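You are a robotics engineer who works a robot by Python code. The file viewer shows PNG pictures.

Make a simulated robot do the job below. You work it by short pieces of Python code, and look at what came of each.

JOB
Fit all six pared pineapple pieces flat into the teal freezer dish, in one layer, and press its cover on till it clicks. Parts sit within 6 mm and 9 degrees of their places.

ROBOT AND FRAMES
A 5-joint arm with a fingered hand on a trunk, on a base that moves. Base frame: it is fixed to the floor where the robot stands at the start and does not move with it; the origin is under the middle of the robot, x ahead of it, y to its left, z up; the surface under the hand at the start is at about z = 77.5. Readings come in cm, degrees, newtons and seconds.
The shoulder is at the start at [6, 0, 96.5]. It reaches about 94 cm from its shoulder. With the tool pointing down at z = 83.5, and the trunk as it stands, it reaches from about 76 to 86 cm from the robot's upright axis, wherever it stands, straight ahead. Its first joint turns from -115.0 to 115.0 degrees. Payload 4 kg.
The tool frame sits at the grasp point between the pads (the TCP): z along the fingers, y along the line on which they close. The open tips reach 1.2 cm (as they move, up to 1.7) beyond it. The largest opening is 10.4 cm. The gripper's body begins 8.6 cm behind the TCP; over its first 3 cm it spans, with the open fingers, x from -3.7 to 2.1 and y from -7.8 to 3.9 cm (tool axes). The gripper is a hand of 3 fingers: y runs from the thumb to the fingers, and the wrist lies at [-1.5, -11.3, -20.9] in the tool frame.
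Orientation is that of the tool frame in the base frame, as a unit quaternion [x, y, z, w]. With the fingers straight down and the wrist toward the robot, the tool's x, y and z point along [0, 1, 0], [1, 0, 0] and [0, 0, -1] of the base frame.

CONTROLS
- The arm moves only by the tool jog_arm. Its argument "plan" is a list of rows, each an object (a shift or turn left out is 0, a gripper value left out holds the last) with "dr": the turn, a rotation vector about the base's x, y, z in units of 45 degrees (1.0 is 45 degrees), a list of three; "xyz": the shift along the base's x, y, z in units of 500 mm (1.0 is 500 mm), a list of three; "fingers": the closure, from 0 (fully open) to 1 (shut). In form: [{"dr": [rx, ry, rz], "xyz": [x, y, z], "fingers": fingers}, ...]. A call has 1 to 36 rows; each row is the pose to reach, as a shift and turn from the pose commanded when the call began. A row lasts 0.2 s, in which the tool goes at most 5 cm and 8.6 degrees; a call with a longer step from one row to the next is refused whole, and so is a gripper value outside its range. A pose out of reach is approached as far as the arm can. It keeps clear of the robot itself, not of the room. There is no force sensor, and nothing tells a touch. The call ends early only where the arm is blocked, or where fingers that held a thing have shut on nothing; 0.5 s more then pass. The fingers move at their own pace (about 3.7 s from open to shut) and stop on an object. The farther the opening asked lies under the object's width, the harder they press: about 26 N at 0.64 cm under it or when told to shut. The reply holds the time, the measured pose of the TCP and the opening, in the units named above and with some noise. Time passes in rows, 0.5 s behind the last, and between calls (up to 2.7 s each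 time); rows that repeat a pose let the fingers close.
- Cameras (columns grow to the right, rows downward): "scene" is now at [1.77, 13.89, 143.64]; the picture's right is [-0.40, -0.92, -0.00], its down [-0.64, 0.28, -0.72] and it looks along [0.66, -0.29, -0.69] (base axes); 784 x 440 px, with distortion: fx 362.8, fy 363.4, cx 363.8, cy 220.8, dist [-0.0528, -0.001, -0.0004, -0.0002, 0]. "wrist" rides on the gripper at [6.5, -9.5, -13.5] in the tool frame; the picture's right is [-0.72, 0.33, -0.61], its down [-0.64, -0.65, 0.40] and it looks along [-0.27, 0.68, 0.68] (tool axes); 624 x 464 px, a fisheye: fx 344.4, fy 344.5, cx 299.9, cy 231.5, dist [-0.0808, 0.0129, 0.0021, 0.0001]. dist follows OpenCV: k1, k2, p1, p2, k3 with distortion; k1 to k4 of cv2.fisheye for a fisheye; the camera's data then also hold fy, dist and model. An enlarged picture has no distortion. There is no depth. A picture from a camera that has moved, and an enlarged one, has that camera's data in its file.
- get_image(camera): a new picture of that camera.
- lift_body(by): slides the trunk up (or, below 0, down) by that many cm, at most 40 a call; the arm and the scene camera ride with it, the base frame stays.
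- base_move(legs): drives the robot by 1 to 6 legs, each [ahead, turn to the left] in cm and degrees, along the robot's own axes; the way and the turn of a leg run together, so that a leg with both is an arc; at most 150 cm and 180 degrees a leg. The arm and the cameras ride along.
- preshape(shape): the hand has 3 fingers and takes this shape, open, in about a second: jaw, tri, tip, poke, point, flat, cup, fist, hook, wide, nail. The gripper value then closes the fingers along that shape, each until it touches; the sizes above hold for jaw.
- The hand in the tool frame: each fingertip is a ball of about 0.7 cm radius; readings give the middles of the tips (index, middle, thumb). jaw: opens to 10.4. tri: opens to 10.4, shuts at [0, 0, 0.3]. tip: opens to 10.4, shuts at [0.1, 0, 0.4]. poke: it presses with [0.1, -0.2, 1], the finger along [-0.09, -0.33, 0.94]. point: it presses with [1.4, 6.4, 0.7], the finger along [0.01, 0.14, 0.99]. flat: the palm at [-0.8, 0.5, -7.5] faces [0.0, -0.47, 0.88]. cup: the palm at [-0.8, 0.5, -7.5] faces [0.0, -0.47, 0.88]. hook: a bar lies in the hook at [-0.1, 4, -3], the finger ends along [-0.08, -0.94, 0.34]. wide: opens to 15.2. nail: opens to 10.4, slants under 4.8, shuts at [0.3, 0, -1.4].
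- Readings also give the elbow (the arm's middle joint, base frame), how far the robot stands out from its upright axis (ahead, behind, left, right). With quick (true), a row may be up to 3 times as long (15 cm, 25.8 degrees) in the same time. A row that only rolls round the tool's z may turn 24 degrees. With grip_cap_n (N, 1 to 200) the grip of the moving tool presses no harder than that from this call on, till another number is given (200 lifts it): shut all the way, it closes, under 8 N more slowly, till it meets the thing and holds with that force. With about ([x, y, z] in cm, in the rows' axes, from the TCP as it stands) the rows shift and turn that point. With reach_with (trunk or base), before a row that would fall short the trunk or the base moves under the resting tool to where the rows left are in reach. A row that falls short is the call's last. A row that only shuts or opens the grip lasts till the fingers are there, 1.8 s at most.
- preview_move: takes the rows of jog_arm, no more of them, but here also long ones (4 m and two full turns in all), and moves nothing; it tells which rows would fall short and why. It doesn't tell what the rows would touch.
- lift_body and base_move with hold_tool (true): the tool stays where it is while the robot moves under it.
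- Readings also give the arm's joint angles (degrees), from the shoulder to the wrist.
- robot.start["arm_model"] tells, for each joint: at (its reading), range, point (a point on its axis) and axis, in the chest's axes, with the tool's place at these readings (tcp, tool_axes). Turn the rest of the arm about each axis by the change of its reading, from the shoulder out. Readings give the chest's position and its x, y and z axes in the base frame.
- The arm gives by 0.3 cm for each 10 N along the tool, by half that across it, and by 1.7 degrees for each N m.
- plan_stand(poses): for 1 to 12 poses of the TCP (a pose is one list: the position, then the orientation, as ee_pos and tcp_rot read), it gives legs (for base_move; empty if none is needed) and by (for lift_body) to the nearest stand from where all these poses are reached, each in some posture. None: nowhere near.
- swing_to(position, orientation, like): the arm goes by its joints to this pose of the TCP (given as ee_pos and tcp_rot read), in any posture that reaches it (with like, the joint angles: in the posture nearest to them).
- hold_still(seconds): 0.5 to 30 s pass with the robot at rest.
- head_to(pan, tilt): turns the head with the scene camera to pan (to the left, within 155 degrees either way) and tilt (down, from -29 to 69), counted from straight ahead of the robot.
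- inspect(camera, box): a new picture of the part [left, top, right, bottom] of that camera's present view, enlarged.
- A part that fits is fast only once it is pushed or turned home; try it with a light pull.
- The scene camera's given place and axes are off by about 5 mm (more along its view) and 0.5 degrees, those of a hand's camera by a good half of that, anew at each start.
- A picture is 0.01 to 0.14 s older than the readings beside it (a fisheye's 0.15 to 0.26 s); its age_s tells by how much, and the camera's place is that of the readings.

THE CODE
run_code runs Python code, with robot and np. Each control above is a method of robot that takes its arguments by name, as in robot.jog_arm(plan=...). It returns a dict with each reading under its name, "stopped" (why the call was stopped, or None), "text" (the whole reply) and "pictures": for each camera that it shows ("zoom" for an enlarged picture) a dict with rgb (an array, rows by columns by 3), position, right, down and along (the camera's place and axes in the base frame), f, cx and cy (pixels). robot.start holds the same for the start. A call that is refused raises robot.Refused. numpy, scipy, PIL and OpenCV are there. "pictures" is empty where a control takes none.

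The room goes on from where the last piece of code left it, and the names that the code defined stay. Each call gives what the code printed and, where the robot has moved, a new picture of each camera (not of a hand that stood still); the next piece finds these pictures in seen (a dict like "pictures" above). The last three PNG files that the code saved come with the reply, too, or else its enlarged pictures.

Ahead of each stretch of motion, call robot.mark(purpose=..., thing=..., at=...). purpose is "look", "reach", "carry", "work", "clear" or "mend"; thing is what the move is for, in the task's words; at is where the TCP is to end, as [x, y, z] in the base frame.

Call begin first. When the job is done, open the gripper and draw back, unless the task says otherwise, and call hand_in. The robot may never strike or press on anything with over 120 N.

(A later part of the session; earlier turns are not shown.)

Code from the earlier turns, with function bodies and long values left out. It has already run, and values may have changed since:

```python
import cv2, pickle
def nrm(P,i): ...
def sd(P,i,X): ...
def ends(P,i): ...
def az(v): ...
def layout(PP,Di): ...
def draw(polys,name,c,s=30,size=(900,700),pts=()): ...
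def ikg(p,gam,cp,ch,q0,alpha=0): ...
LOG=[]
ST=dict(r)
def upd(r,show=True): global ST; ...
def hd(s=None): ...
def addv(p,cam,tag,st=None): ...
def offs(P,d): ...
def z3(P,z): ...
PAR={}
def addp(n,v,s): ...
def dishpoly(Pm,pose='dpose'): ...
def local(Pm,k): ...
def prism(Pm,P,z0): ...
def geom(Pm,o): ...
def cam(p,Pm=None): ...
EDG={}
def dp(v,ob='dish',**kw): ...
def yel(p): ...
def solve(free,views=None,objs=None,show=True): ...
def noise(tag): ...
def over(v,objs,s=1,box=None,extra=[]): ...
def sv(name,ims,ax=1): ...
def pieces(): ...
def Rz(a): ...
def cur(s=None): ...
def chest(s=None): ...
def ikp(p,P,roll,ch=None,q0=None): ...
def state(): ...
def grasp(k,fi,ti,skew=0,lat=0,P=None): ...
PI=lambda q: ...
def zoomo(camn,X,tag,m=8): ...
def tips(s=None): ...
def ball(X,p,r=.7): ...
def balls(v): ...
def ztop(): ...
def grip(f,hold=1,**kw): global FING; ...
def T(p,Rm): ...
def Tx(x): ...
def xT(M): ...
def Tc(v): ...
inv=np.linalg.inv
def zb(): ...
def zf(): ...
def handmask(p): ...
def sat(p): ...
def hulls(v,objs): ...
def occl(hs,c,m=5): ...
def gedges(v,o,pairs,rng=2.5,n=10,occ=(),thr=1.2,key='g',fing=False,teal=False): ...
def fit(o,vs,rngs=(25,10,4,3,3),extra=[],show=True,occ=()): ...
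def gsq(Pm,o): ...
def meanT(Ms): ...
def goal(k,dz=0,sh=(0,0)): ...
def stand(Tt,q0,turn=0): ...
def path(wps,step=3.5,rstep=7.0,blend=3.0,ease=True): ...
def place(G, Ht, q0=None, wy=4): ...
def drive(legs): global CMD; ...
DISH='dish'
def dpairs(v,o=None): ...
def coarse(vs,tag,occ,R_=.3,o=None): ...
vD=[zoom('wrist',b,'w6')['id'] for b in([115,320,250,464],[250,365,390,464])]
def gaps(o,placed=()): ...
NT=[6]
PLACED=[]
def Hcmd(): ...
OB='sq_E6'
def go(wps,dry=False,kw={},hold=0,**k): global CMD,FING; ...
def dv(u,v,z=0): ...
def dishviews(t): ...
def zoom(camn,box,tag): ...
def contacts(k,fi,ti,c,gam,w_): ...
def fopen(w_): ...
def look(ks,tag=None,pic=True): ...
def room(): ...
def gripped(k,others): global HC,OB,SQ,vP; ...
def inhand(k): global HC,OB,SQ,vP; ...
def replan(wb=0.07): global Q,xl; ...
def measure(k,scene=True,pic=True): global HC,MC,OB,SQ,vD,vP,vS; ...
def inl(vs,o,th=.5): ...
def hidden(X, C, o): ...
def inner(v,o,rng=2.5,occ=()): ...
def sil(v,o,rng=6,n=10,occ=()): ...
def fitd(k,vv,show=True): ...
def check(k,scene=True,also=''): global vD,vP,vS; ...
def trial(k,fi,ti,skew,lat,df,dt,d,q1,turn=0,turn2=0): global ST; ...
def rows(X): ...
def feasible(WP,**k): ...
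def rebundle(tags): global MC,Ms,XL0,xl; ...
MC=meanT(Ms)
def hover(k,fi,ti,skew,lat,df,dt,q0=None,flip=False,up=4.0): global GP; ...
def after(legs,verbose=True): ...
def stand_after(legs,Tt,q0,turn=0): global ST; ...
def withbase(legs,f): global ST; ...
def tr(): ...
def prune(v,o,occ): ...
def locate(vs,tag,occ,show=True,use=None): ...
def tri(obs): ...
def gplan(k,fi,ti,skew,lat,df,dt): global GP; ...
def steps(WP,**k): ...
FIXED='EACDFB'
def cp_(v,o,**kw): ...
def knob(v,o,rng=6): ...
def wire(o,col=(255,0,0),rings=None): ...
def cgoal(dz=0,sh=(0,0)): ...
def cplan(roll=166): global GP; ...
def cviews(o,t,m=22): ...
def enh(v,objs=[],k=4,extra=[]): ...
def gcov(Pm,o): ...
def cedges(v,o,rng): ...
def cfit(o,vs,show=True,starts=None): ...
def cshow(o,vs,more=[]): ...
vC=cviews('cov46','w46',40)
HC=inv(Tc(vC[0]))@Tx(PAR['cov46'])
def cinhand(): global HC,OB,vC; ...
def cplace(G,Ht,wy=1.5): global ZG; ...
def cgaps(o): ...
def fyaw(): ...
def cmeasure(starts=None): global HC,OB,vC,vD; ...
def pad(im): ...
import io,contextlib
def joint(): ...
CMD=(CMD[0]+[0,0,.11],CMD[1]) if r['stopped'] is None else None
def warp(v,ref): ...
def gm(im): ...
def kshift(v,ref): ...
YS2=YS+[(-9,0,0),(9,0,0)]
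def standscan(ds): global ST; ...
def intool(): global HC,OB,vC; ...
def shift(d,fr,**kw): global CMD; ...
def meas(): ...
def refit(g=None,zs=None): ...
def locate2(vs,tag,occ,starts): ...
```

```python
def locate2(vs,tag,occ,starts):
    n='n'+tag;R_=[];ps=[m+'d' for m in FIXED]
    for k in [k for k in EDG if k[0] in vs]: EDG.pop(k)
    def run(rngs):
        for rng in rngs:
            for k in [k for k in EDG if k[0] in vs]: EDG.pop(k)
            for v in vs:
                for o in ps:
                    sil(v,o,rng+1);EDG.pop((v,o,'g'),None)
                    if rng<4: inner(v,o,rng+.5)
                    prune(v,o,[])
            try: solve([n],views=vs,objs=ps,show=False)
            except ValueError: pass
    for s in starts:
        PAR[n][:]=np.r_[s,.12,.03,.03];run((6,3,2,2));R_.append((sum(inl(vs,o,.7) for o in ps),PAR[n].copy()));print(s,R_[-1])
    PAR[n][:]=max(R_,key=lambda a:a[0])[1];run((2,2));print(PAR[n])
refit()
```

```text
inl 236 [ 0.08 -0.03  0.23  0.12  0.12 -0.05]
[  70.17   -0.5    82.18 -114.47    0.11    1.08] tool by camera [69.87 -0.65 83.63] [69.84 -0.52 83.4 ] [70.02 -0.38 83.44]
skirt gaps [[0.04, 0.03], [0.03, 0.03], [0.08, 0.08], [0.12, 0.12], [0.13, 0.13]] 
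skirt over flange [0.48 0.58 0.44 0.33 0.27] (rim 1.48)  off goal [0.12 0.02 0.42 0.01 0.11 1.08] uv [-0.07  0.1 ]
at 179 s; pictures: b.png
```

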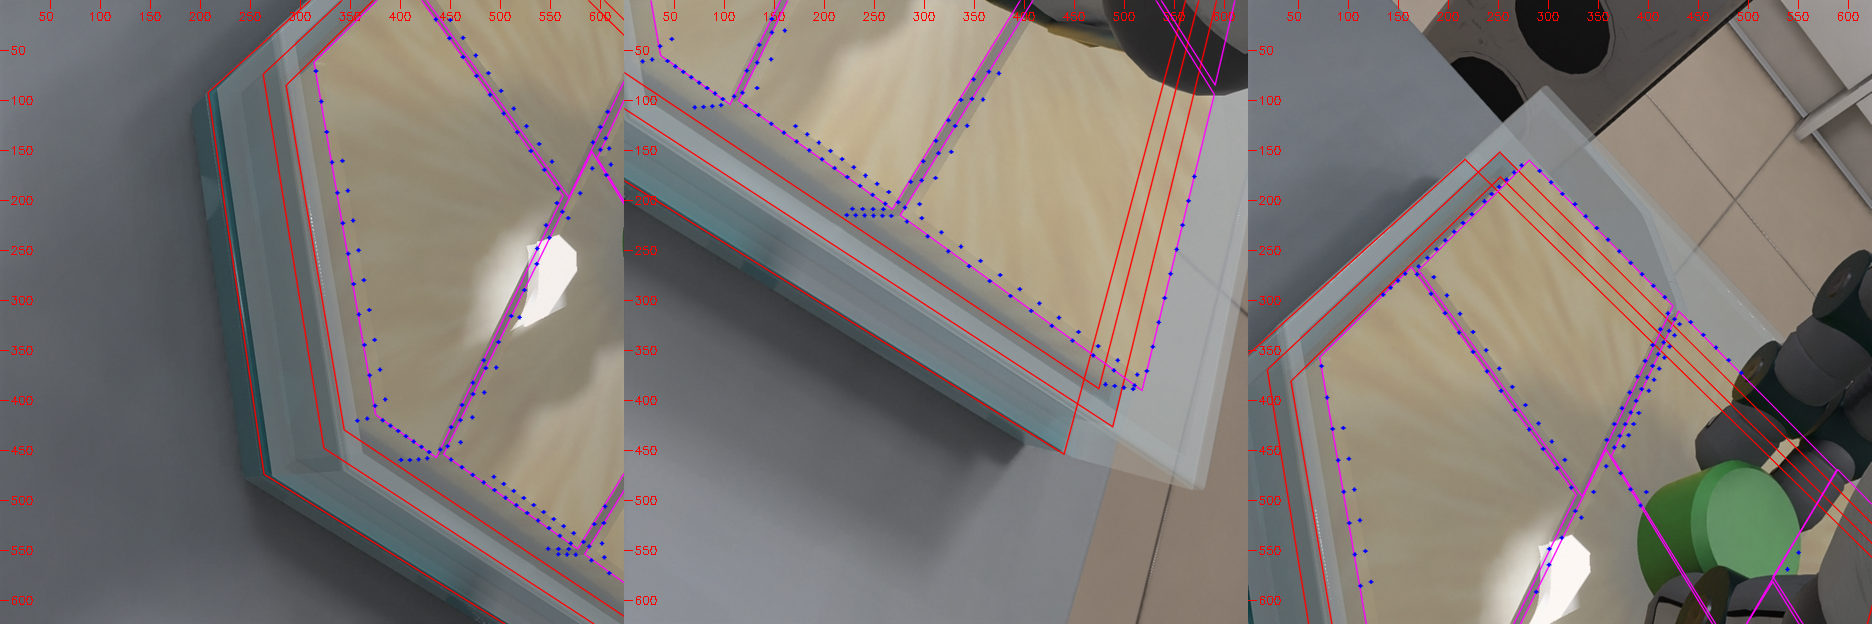

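```python
for s in LOG[-22:]: print(s['clock'],s['chest position'],s['chest axes'][2],s['head pan, tilt'])
SB=[[530,120,700,240],[270,60,400,130],[520,235,720,350]]
def shots(): return [cv2.GaussianBlur(cv2.cvtColor(p['rgb'],cv2.COLOR_RGB2GRAY).astype(np.float32),(0,0),1.5) for p in [robot.inspect(camera='scene',box=b)['pictures']['zoom'] for b in SB]]
def flex(a,b):
    o=[]
    for x,y in zip(a,b):
        s,_=cv2.phaseCorrelate(x.copy(),y.copy(),cv2.createHanningWindow(x.shape[::-1],cv2.CV_32F));best=None
        for s0 in (s,(0,0)):
            try: c=cv2.findTransformECC(x,y,np.array([[1,0,s0[0]],[0,1,s0[1]]],np.float32),cv2.MOTION_TRANSLATION,(3,200,1e-8),None,1)
            except cv2.error: continue
            if best is None or c[0]>best[0]: best=c
        o.append(best[1][:,2])
    return np.round(np.array(o,float),3).tolist()
F0=shots();print(flex(F0,shots()),flex(F0,shots()))
def meas():
    global vD
    intool();t='w%d'%NT[0];vD=dishviews(t[1:]);refit();print(np.round(xT(MC@HC),3).tolist(),np.round(PAR[OB],3).tolist())
sv('a.png',[F0[1].astype(np.uint8)])
```

```text
147.6 [28.85, 22.49, 106.47] [0.0003, 0.0001, 1.0] [-75.0, 43.9]
149.2 [28.83, 22.46, 106.47] [0.0001, -0.0001, 1.0] [-75.0, 43.9]
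150.1 [28.51, 21.74, 106.41] [0.0004, 0.0003, 1.0] [-75.0, 43.9]
150.9 [27.09, 19.16, 106.38] [0.0006, 0.0007, 1.0] [-75.0, 43.9]
152.4 [27.01, 19.13, 106.38] [0.0002, -0.0001, 1.0] [-75.0, 43.9]
153.9 [27.0, 19.13, 106.38] [0.0001, -0.0001, 1.0] [-75.0, 43.9]
156.0 [26.92, 19.23, 106.32] [-0.0011, 0.0003, 1.0] [-75.0, 43.9]
157.9 [27.01, 19.12, 106.44] [0.0001, -0.0001, 1.0] [-75.0, 43.9]
159.6 [27.01, 19.12, 106.43] [0.0001, -0.0001, 1.0] [-75.0, 43.9]
161.4 [27.0, 19.11, 106.43] [0.0, -0.0001, 1.0] [-75.0, 43.9]
162.3 [26.96, 19.2, 106.45] [-0.0008, 0.0004, 1.0] [-75.0, 43.9]
164.1 [26.82, 19.33, 106.45] [-0.0021, 0.0014, 1.0] [-75.0, 43.9]
165.9 [27.15, 19.15, 106.39] [0.0003, -0.0002, 1.0] [-75.0, 43.9]
166.8 [27.14, 19.17, 106.4] [0.0002, -0.0001, 1.0] [-75.0, 43.9]
168.2 [27.14, 19.17, 106.39] [0.0002, -0.0001, 1.0] [-75.0, 43.9]
169.4 [27.15, 19.17, 106.39] [0.0002, -0.0001, 1.0] [-75.0, 43.9]
170.9 [27.14, 19.17, 106.39] [0.0002, -0.0001, 1.0] [-75.0, 43.9]
172.2 [27.15, 19.17, 106.39] [0.0002, -0.0001, 1.0] [-75.0, 43.9]
175.2 [27.14, 19.17, 106.39] [0.0002, -0.0001, 1.0] [-75.0, 43.9]
176.2 [27.14, 19.17, 106.39] [0.0002, -0.0001, 1.0] [-75.0, 43.9]
177.7 [27.14, 19.17, 106.39] [0.0002, -0.0001, 1.0] [-75.0, 43.9]
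179.0 [27.14, 19.17, 106.39] [0.0001, -0.0001, 1.0] [-75.0, 43.9]
[[0.0, 0.001], [0.014, -0.004], [0.0, -0.005]] [[-0.002, 0.0], [-0.001, -0.001], [-0.0, -0.002]]
at 179 s; pictures: a.png
```

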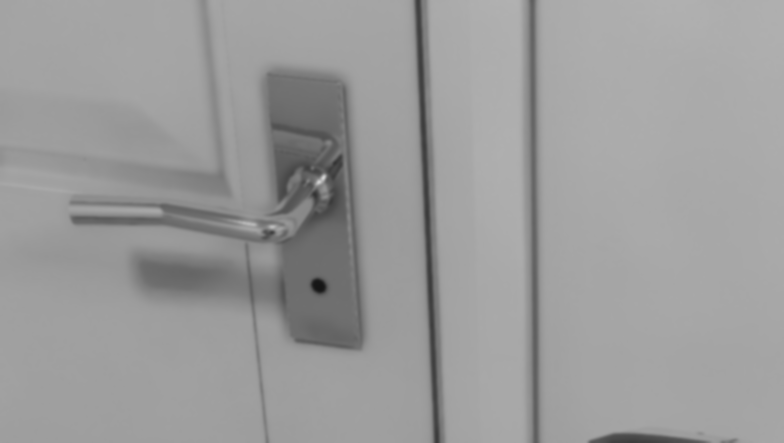

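```python
robot.mark(purpose="work",thing="cover",at=[69.9,-0.5,83.2])
r=shift([-0.05,0,-1.15],[.2,.5,.8,1])
if r['stopped'] is None: r=shift([0,0,-0.95],[.25,.55,.85,1,1])
F1=shots();print('flex',flex(F0,F1),ST['chest axes'][2]);meas();J0=joint()
```

```text
{'stopped': None, 'clock': 180.3, 'ee_pos': [69.92, -0.6, 83.21], 'tcp_rot': [-0.543, 0.838, 0.039, 0.031], 'width': 1.86, 'fingertips': [[0.53, 1.25, 0.36], [-1.06, 1.36, 0.22], [-0.03, -2.08, 0.13]], 'joint angles': [92.2, 53.5, 0.0, 76.4, 0.0, 89.2, 171.4], 'robot x, y, heading': [26.81, 19.12, 61.3], 'chest position': [26.99, 19.13, 106.49]} hd 61.33 uv [ 15.76 -39.66]
err [-0.05 -0.22  0.92]
{'stopped': None, 'clock': 181.4, 'ee_pos': [69.63, -0.72, 83.06], 'tcp_rot': [-0.544, 0.838, 0.038, 0.033], 'width': 1.89, 'fingertips': [[0.59, 1.27, 0.27], [-1.18, 1.47, 0.18], [-0.17, -2.08, 0.25]], 'joint angles': [92.3, 53.8, 0.0, 76.2, 0.0, 89.0, 171.3], 'robot x, y, heading': [26.81, 19.12, 61.3], 'chest position': [26.83, 19.26, 106.42]} hd 61.34 uv [ 15.72 -39.86]
err [-0.34 -0.34  1.72]
flex [[-1.817, 1.147], [1.772, 2.832], [-1.574, -0.299]] [-0.002, 0.0012, 1.0]
181.4 in tool [  -0.24   -0.25    1.22  179.52   -1.62 -174.58] 169
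inl 253 [-0.06 -0.04 -0.04  0.02  0.11 -0.01]
[  70.05   -0.52   81.8  -114.5     0.02    0.04] tool by camera [69.71 -0.76 83.  ] [69.63 -0.72 83.06] [69.97 -0.38 81.34]
skirt gaps [[0.08, 0.09], [0.08, 0.09], [0.08, 0.08], [0.08, 0.08], [0.07, 0.08]] 
skirt over flange [0.05 0.05 0.04 0.04 0.04] (rim 1.48)  off goal [-0.   -0.01  0.04 -0.02  0.02  0.04] uv [0.01 0.  ]
[-0.242, -0.253, 1.222, 179.516, -1.62, -174.581] [70.052, -0.525, 81.802, -114.496, 0.016, 0.042]
at 181 s; pictures: scene, wrist, b.png
```

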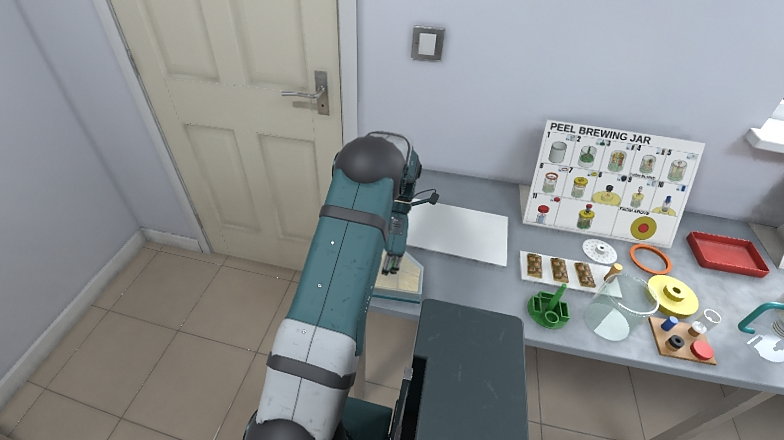

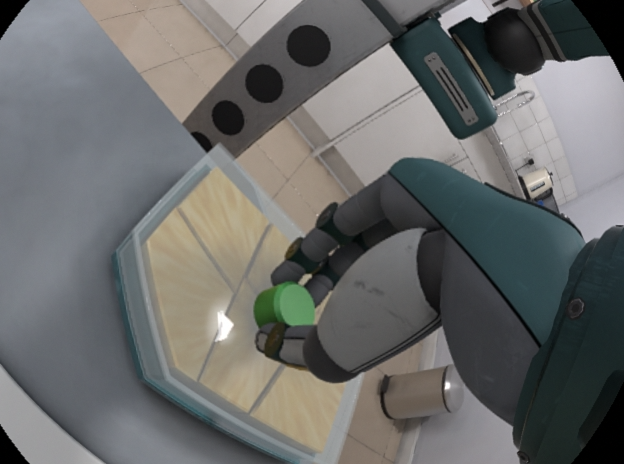

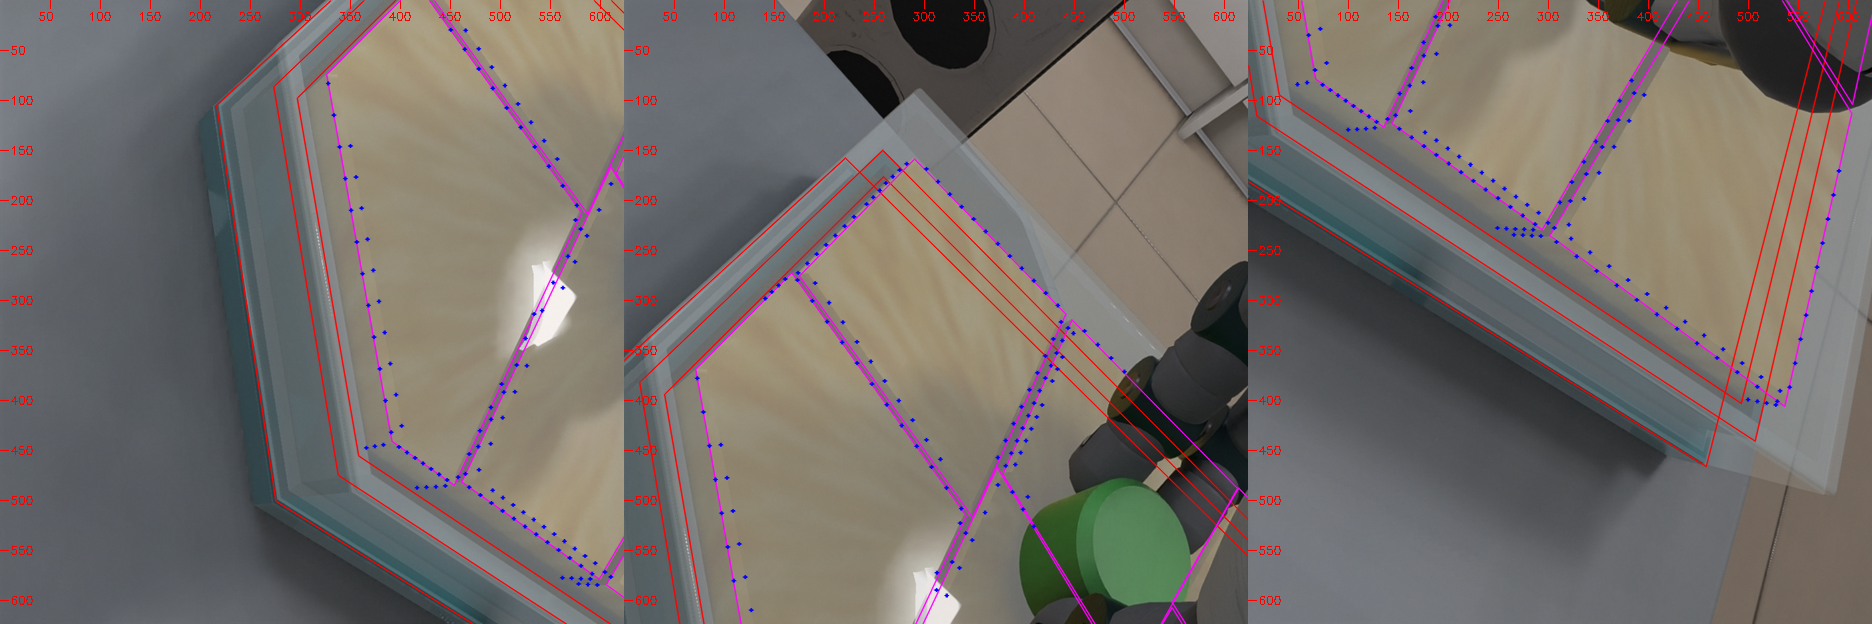

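```python
r=shift([-0.04,-0.05,83.27-CMD[0][2]],[.15,.38,.6,.78,.9,.97,1,1])
F2=shots();print('flex',flex(F0,F2),ST['chest axes'][2]);meas();J1=joint()
sv('c.png',[np.concatenate(J,1) for J in (J0,J1)],0)
```

```text
{'stopped': None, 'clock': 183.1, 'ee_pos': [69.77, -0.68, 83.26], 'tcp_rot': [-0.544, 0.838, 0.042, 0.03], 'width': 1.79, 'fingertips': [[0.6, 1.42, 0.35], [-1.23, 1.44, 0.32], [-0.17, -2.08, 0.25]], 'joint angles': [92.3, 53.4, 0.0, 76.4, 0.0, 89.6, 171.3], 'robot x, y, heading': [26.8, 19.12, 61.3], 'chest position': [27.05, 19.14, 106.39]} hd 61.32 uv [ 15.72 -39.61]
err [-0.16 -0.25 -0.01]
flex [[0.133, -0.248], [-0.228, -0.003], [0.143, -0.148]] [0.0003, 0.0, 1.0]
183.1 in tool [  -0.21   -0.26    1.45  179.52   -2.05 -174.55] 174
inl 236 [ 0.14 -0.19  0.02  0.06  0.03 -0.05]
[  70.06   -0.52   81.8  -114.49    0.01    0.09] tool by camera [69.72 -0.75 83.23] [69.77 -0.68 83.26] [69.93 -0.43 83.27]
skirt gaps [[0.08, 0.09], [0.08, 0.08], [0.07, 0.08], [0.07, 0.08], [0.08, 0.08]] 
skirt over flange [0.04 0.05 0.04 0.03 0.03] (rim 1.48)  off goal [ 0.    0.    0.04 -0.01  0.01  0.09] uv [-0. -0.]
[-0.211, -0.26, 1.451, 179.515, -2.046, -174.545] [70.055, -0.517, 81.797, -114.486, 0.007, 0.092]
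at 183 s; pictures: scene, wrist, b.png, c.png
```

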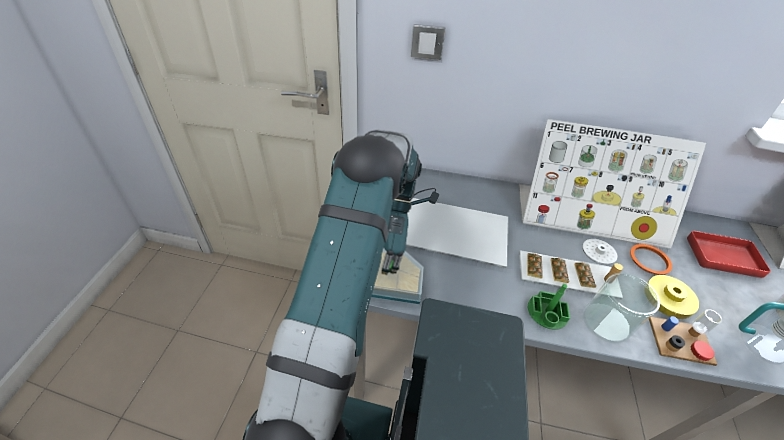

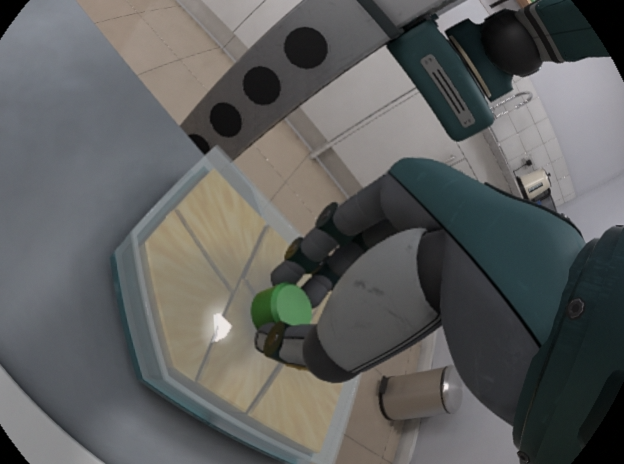

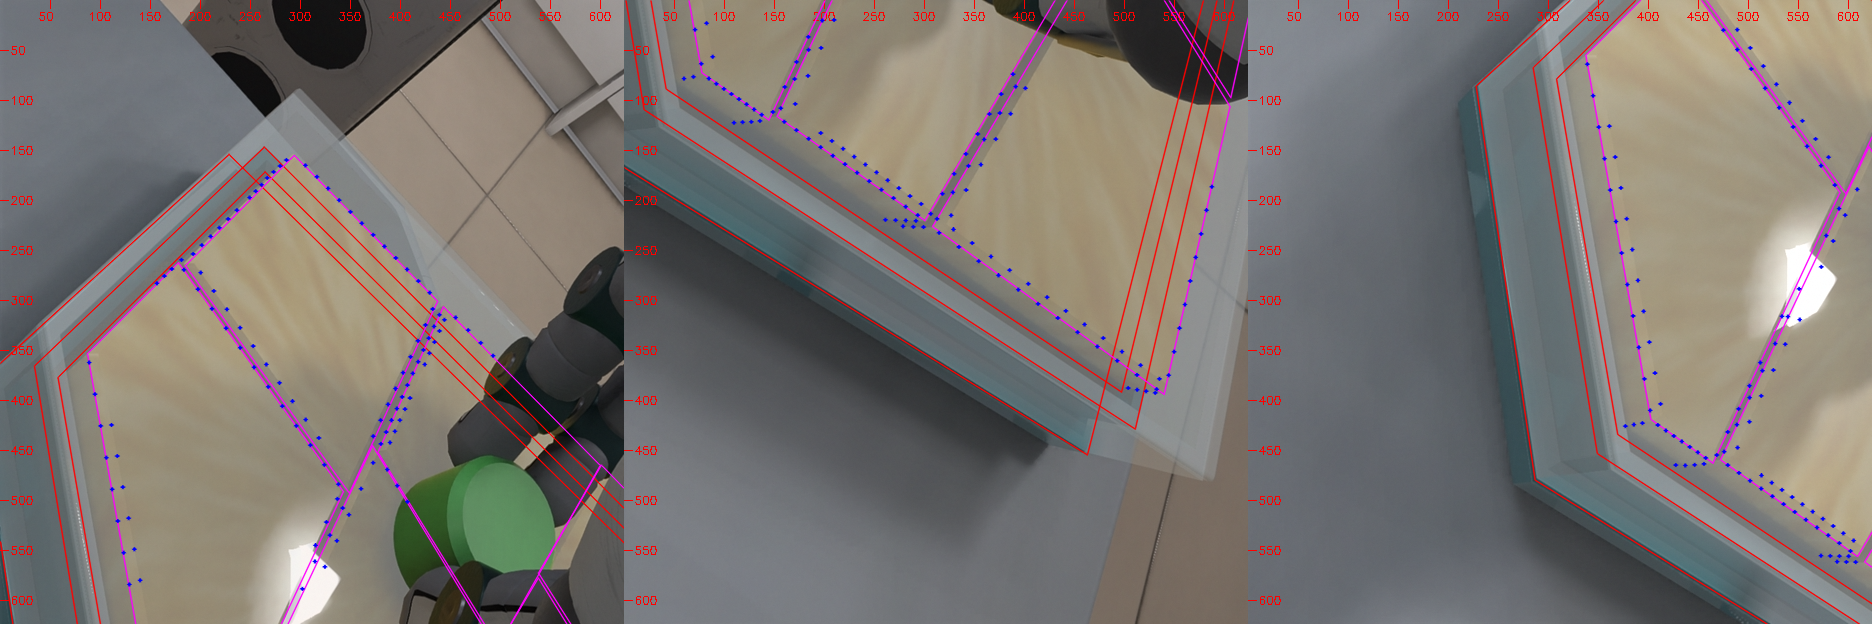

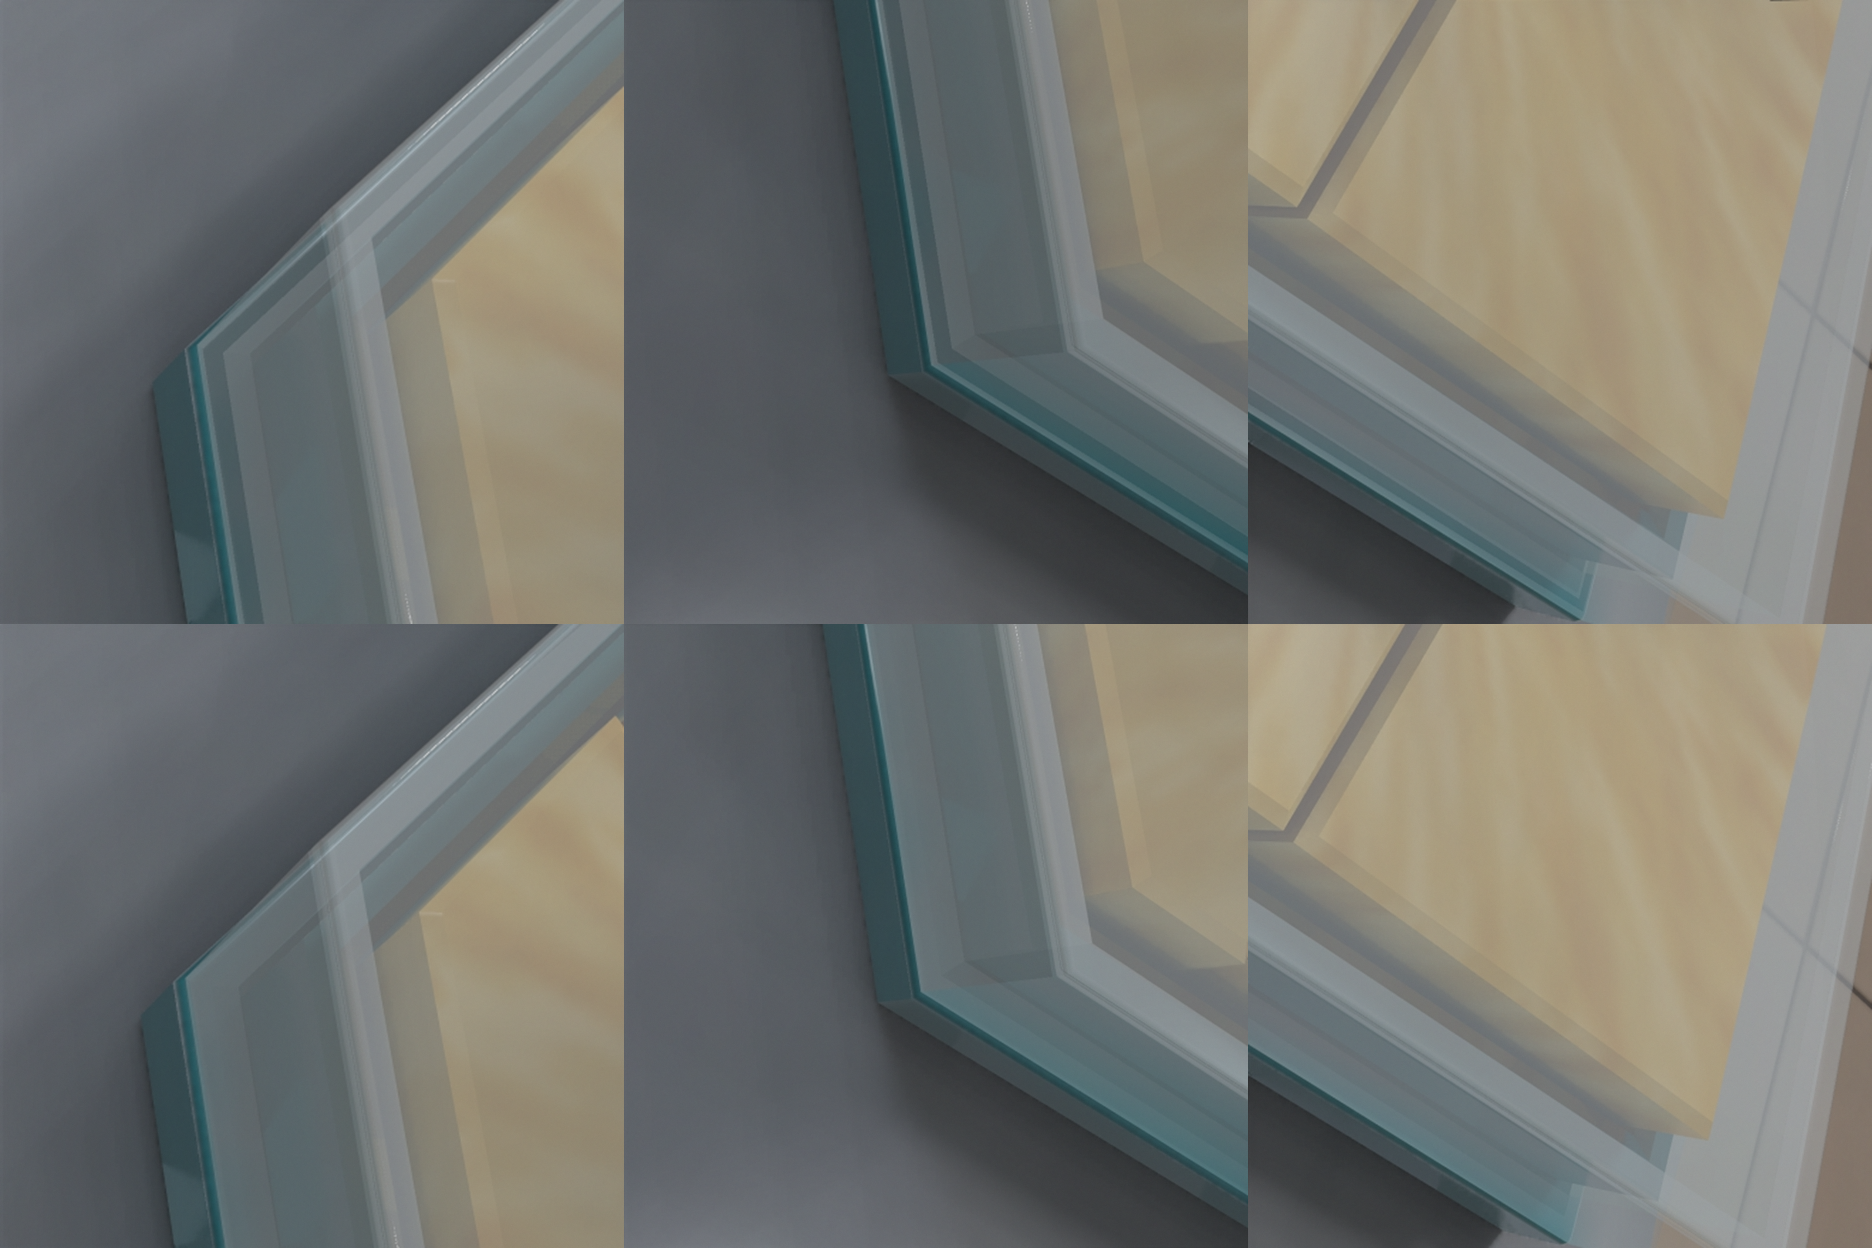

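```python
robot.mark(purpose="clear",thing="cover",at=[60.0,4.0,98.0])
d=[0,0,-0.12/50]
r=upd(robot.jog_arm(plan=[dict(xyz=d),dict(xyz=d,fingers=0.62)]));FING=0.62
CMD=(CMD[0]+[0,0,-.12],CMD[1]) if r['stopped'] is None else None
F3=shots();print('flex free',flex(F0,F3),'pull vs free',flex(F3,F2),ST['chest axes'][2]);meas()
```

```text
{'stopped': None, 'clock': 184.4, 'ee_pos': [69.91, -0.69, 83.26], 'tcp_rot': [-0.544, 0.838, 0.042, 0.03], 'width': 4.12, 'fingertips': [[0.59, 2.68, 0.42], [-1.11, 2.63, 0.33], [0.02, -2.73, 0.14]], 'joint angles': [92.2, 53.6, 0.0, 76.2, 0.0, 89.6, 171.3], 'robot x, y, heading': [26.8, 19.12, 61.3], 'chest position': [27.04, 19.13, 106.4]} hd 61.32 uv [ 15.73 -39.61]
flex free [[-0.286, -0.102], [-0.261, 0.569], [-0.224, -0.149]] pull vs free [[0.391, -0.142], [0.018, -0.836], [0.348, 0.006]] [0.0001, -0.0001, 1.0]
184.4 in tool [  -0.2    -0.23    1.48  179.52   -2.06 -174.54] 174
inl 229 [-0.1  -0.11  0.12  0.11  0.04 -0.  ]
[  70.06   -0.52   81.81 -114.48    0.02    0.09] tool by camera [69.76 -0.75 83.27] [69.91 -0.69 83.26] [69.93 -0.43 83.15]
skirt gaps [[0.08, 0.09], [0.08, 0.08], [0.08, 0.08], [0.08, 0.08], [0.08, 0.08]] 
skirt over flange [0.06 0.06 0.05 0.04 0.04] (rim 1.48)  off goal [ 0.   -0.    0.05 -0.01  0.02  0.09] uv [0. 0.]
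[-0.195, -0.233, 1.478, 179.523, -2.06, -174.538] [70.055, -0.52, 81.806, -114.485, 0.02, 0.091]
at 184 s; pictures: scene, wrist, b.png
```

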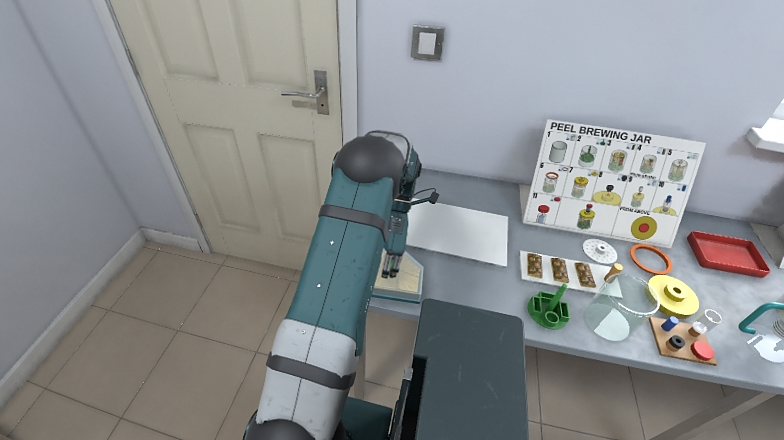

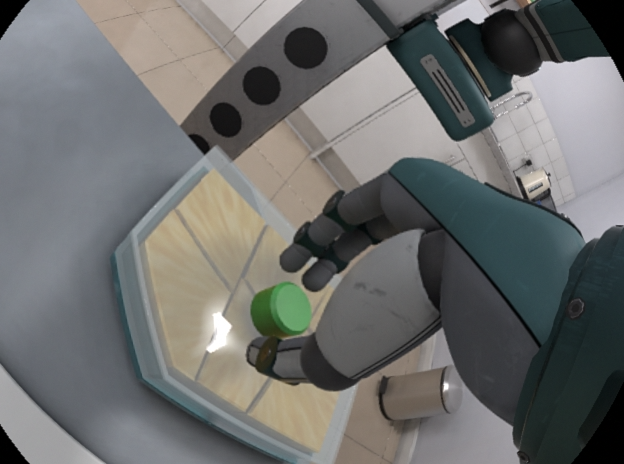

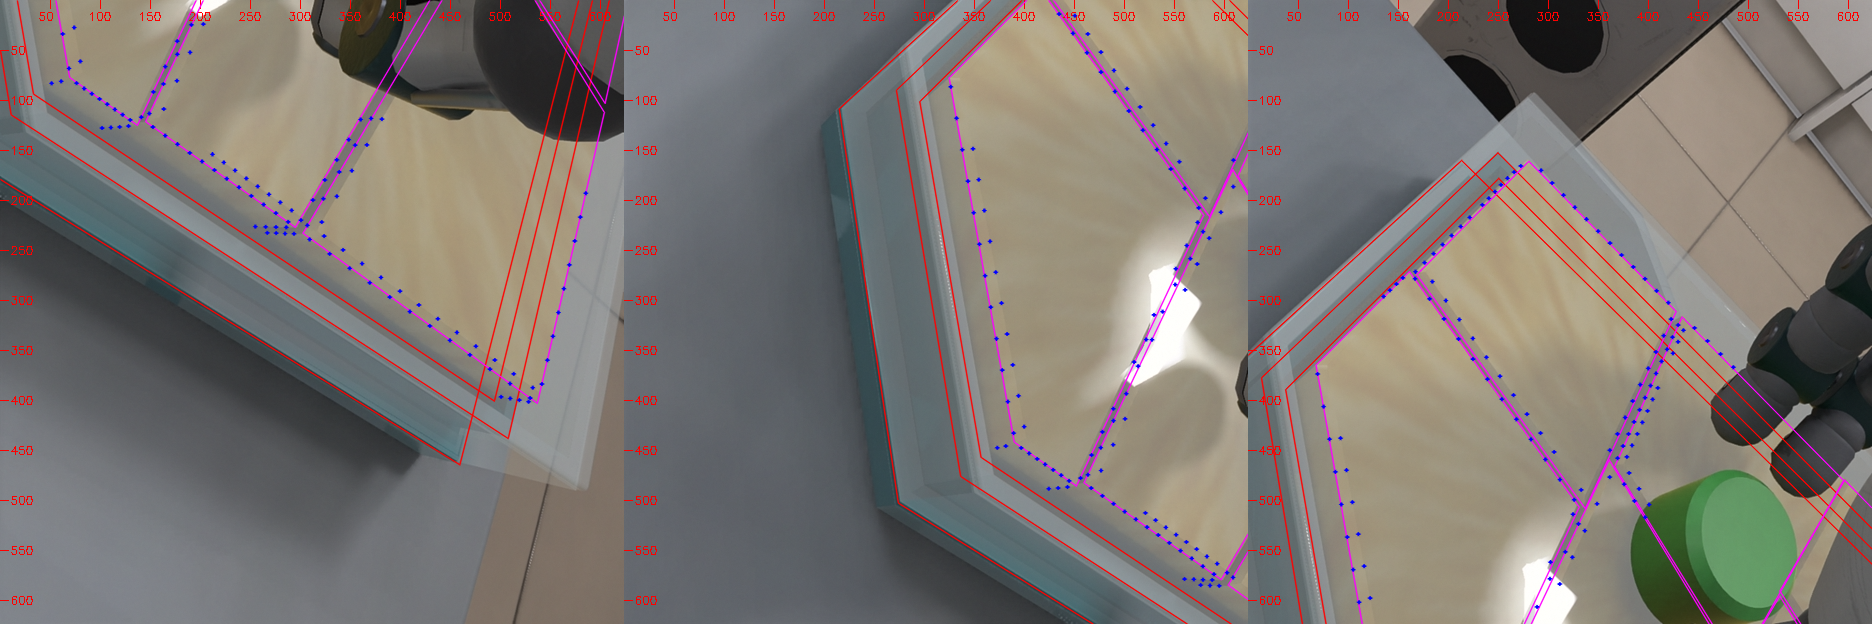

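```python
x,y,z=CMD[0]
robot.mark(purpose="clear",thing="cover",at=[70.0,6.0,97.0])
go([[x,y,z+5,219.4,171.0,0.55],[70.0,6.0,97.0,219.4,171.0,0.15]],step=2.5,hold=0)
a=robot.inspect(camera='scene',box=[340,235,460,315])['pictures']['zoom']['rgb']
sv('a.png',[a])
```

```text
{'stopped': None, 'clock': 186.8, 'ee_pos': [69.87, 5.8, 97.1], 'tcp_rot': [-0.598, 0.8, 0.042, 0.03], 'width': 8.54, 'fingertips': [[0.79, 5.17, 0.45], [-1.14, 5.1, 0.35], [-0.04, -5.18, 0.33]], 'joint angles': [85.0, 36.4, 0.0, 82.4, 0.0, 100.3, 170.9], 'robot x, y, heading': [26.8, 19.12, 61.3], 'chest position': [27.03, 19.13, 106.4]} hd 61.32 uv [ 15.74 -39.62]
10 rows; err [-0.13 -0.2   0.1 ] [-0.12 -0.22 -0.1 ]
at 187 s; pictures: scene, wrist, a.png
```

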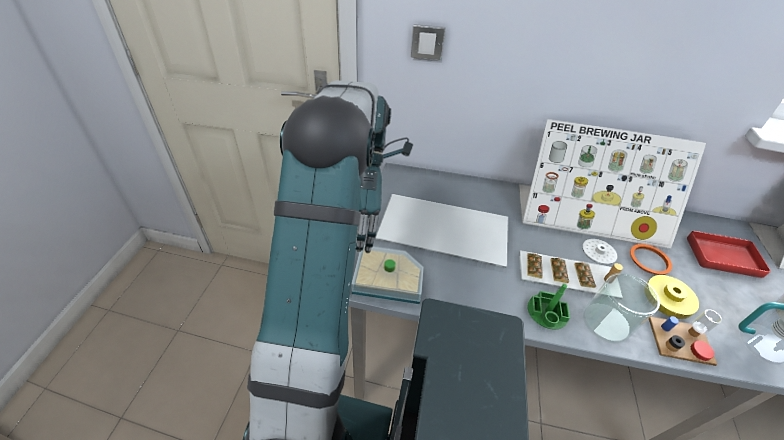

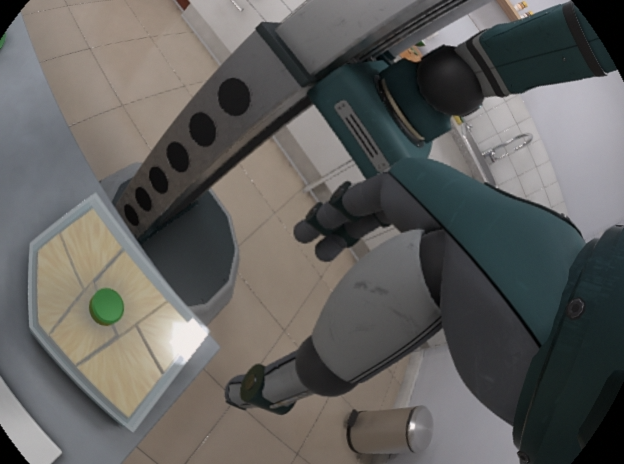

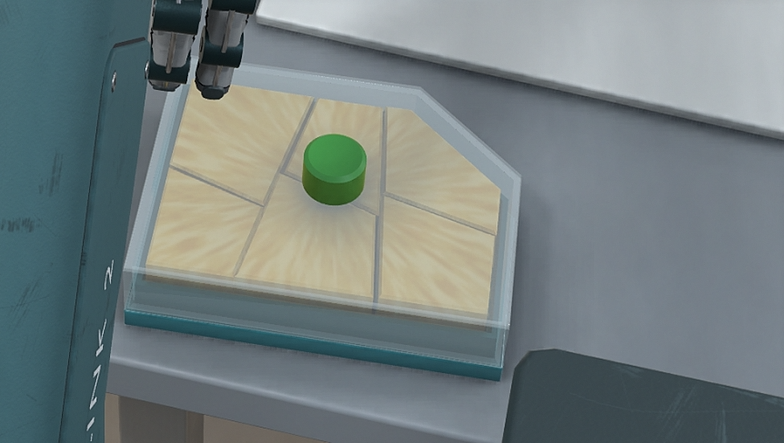

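Request:
hand_in()

```text
Handed in.
```

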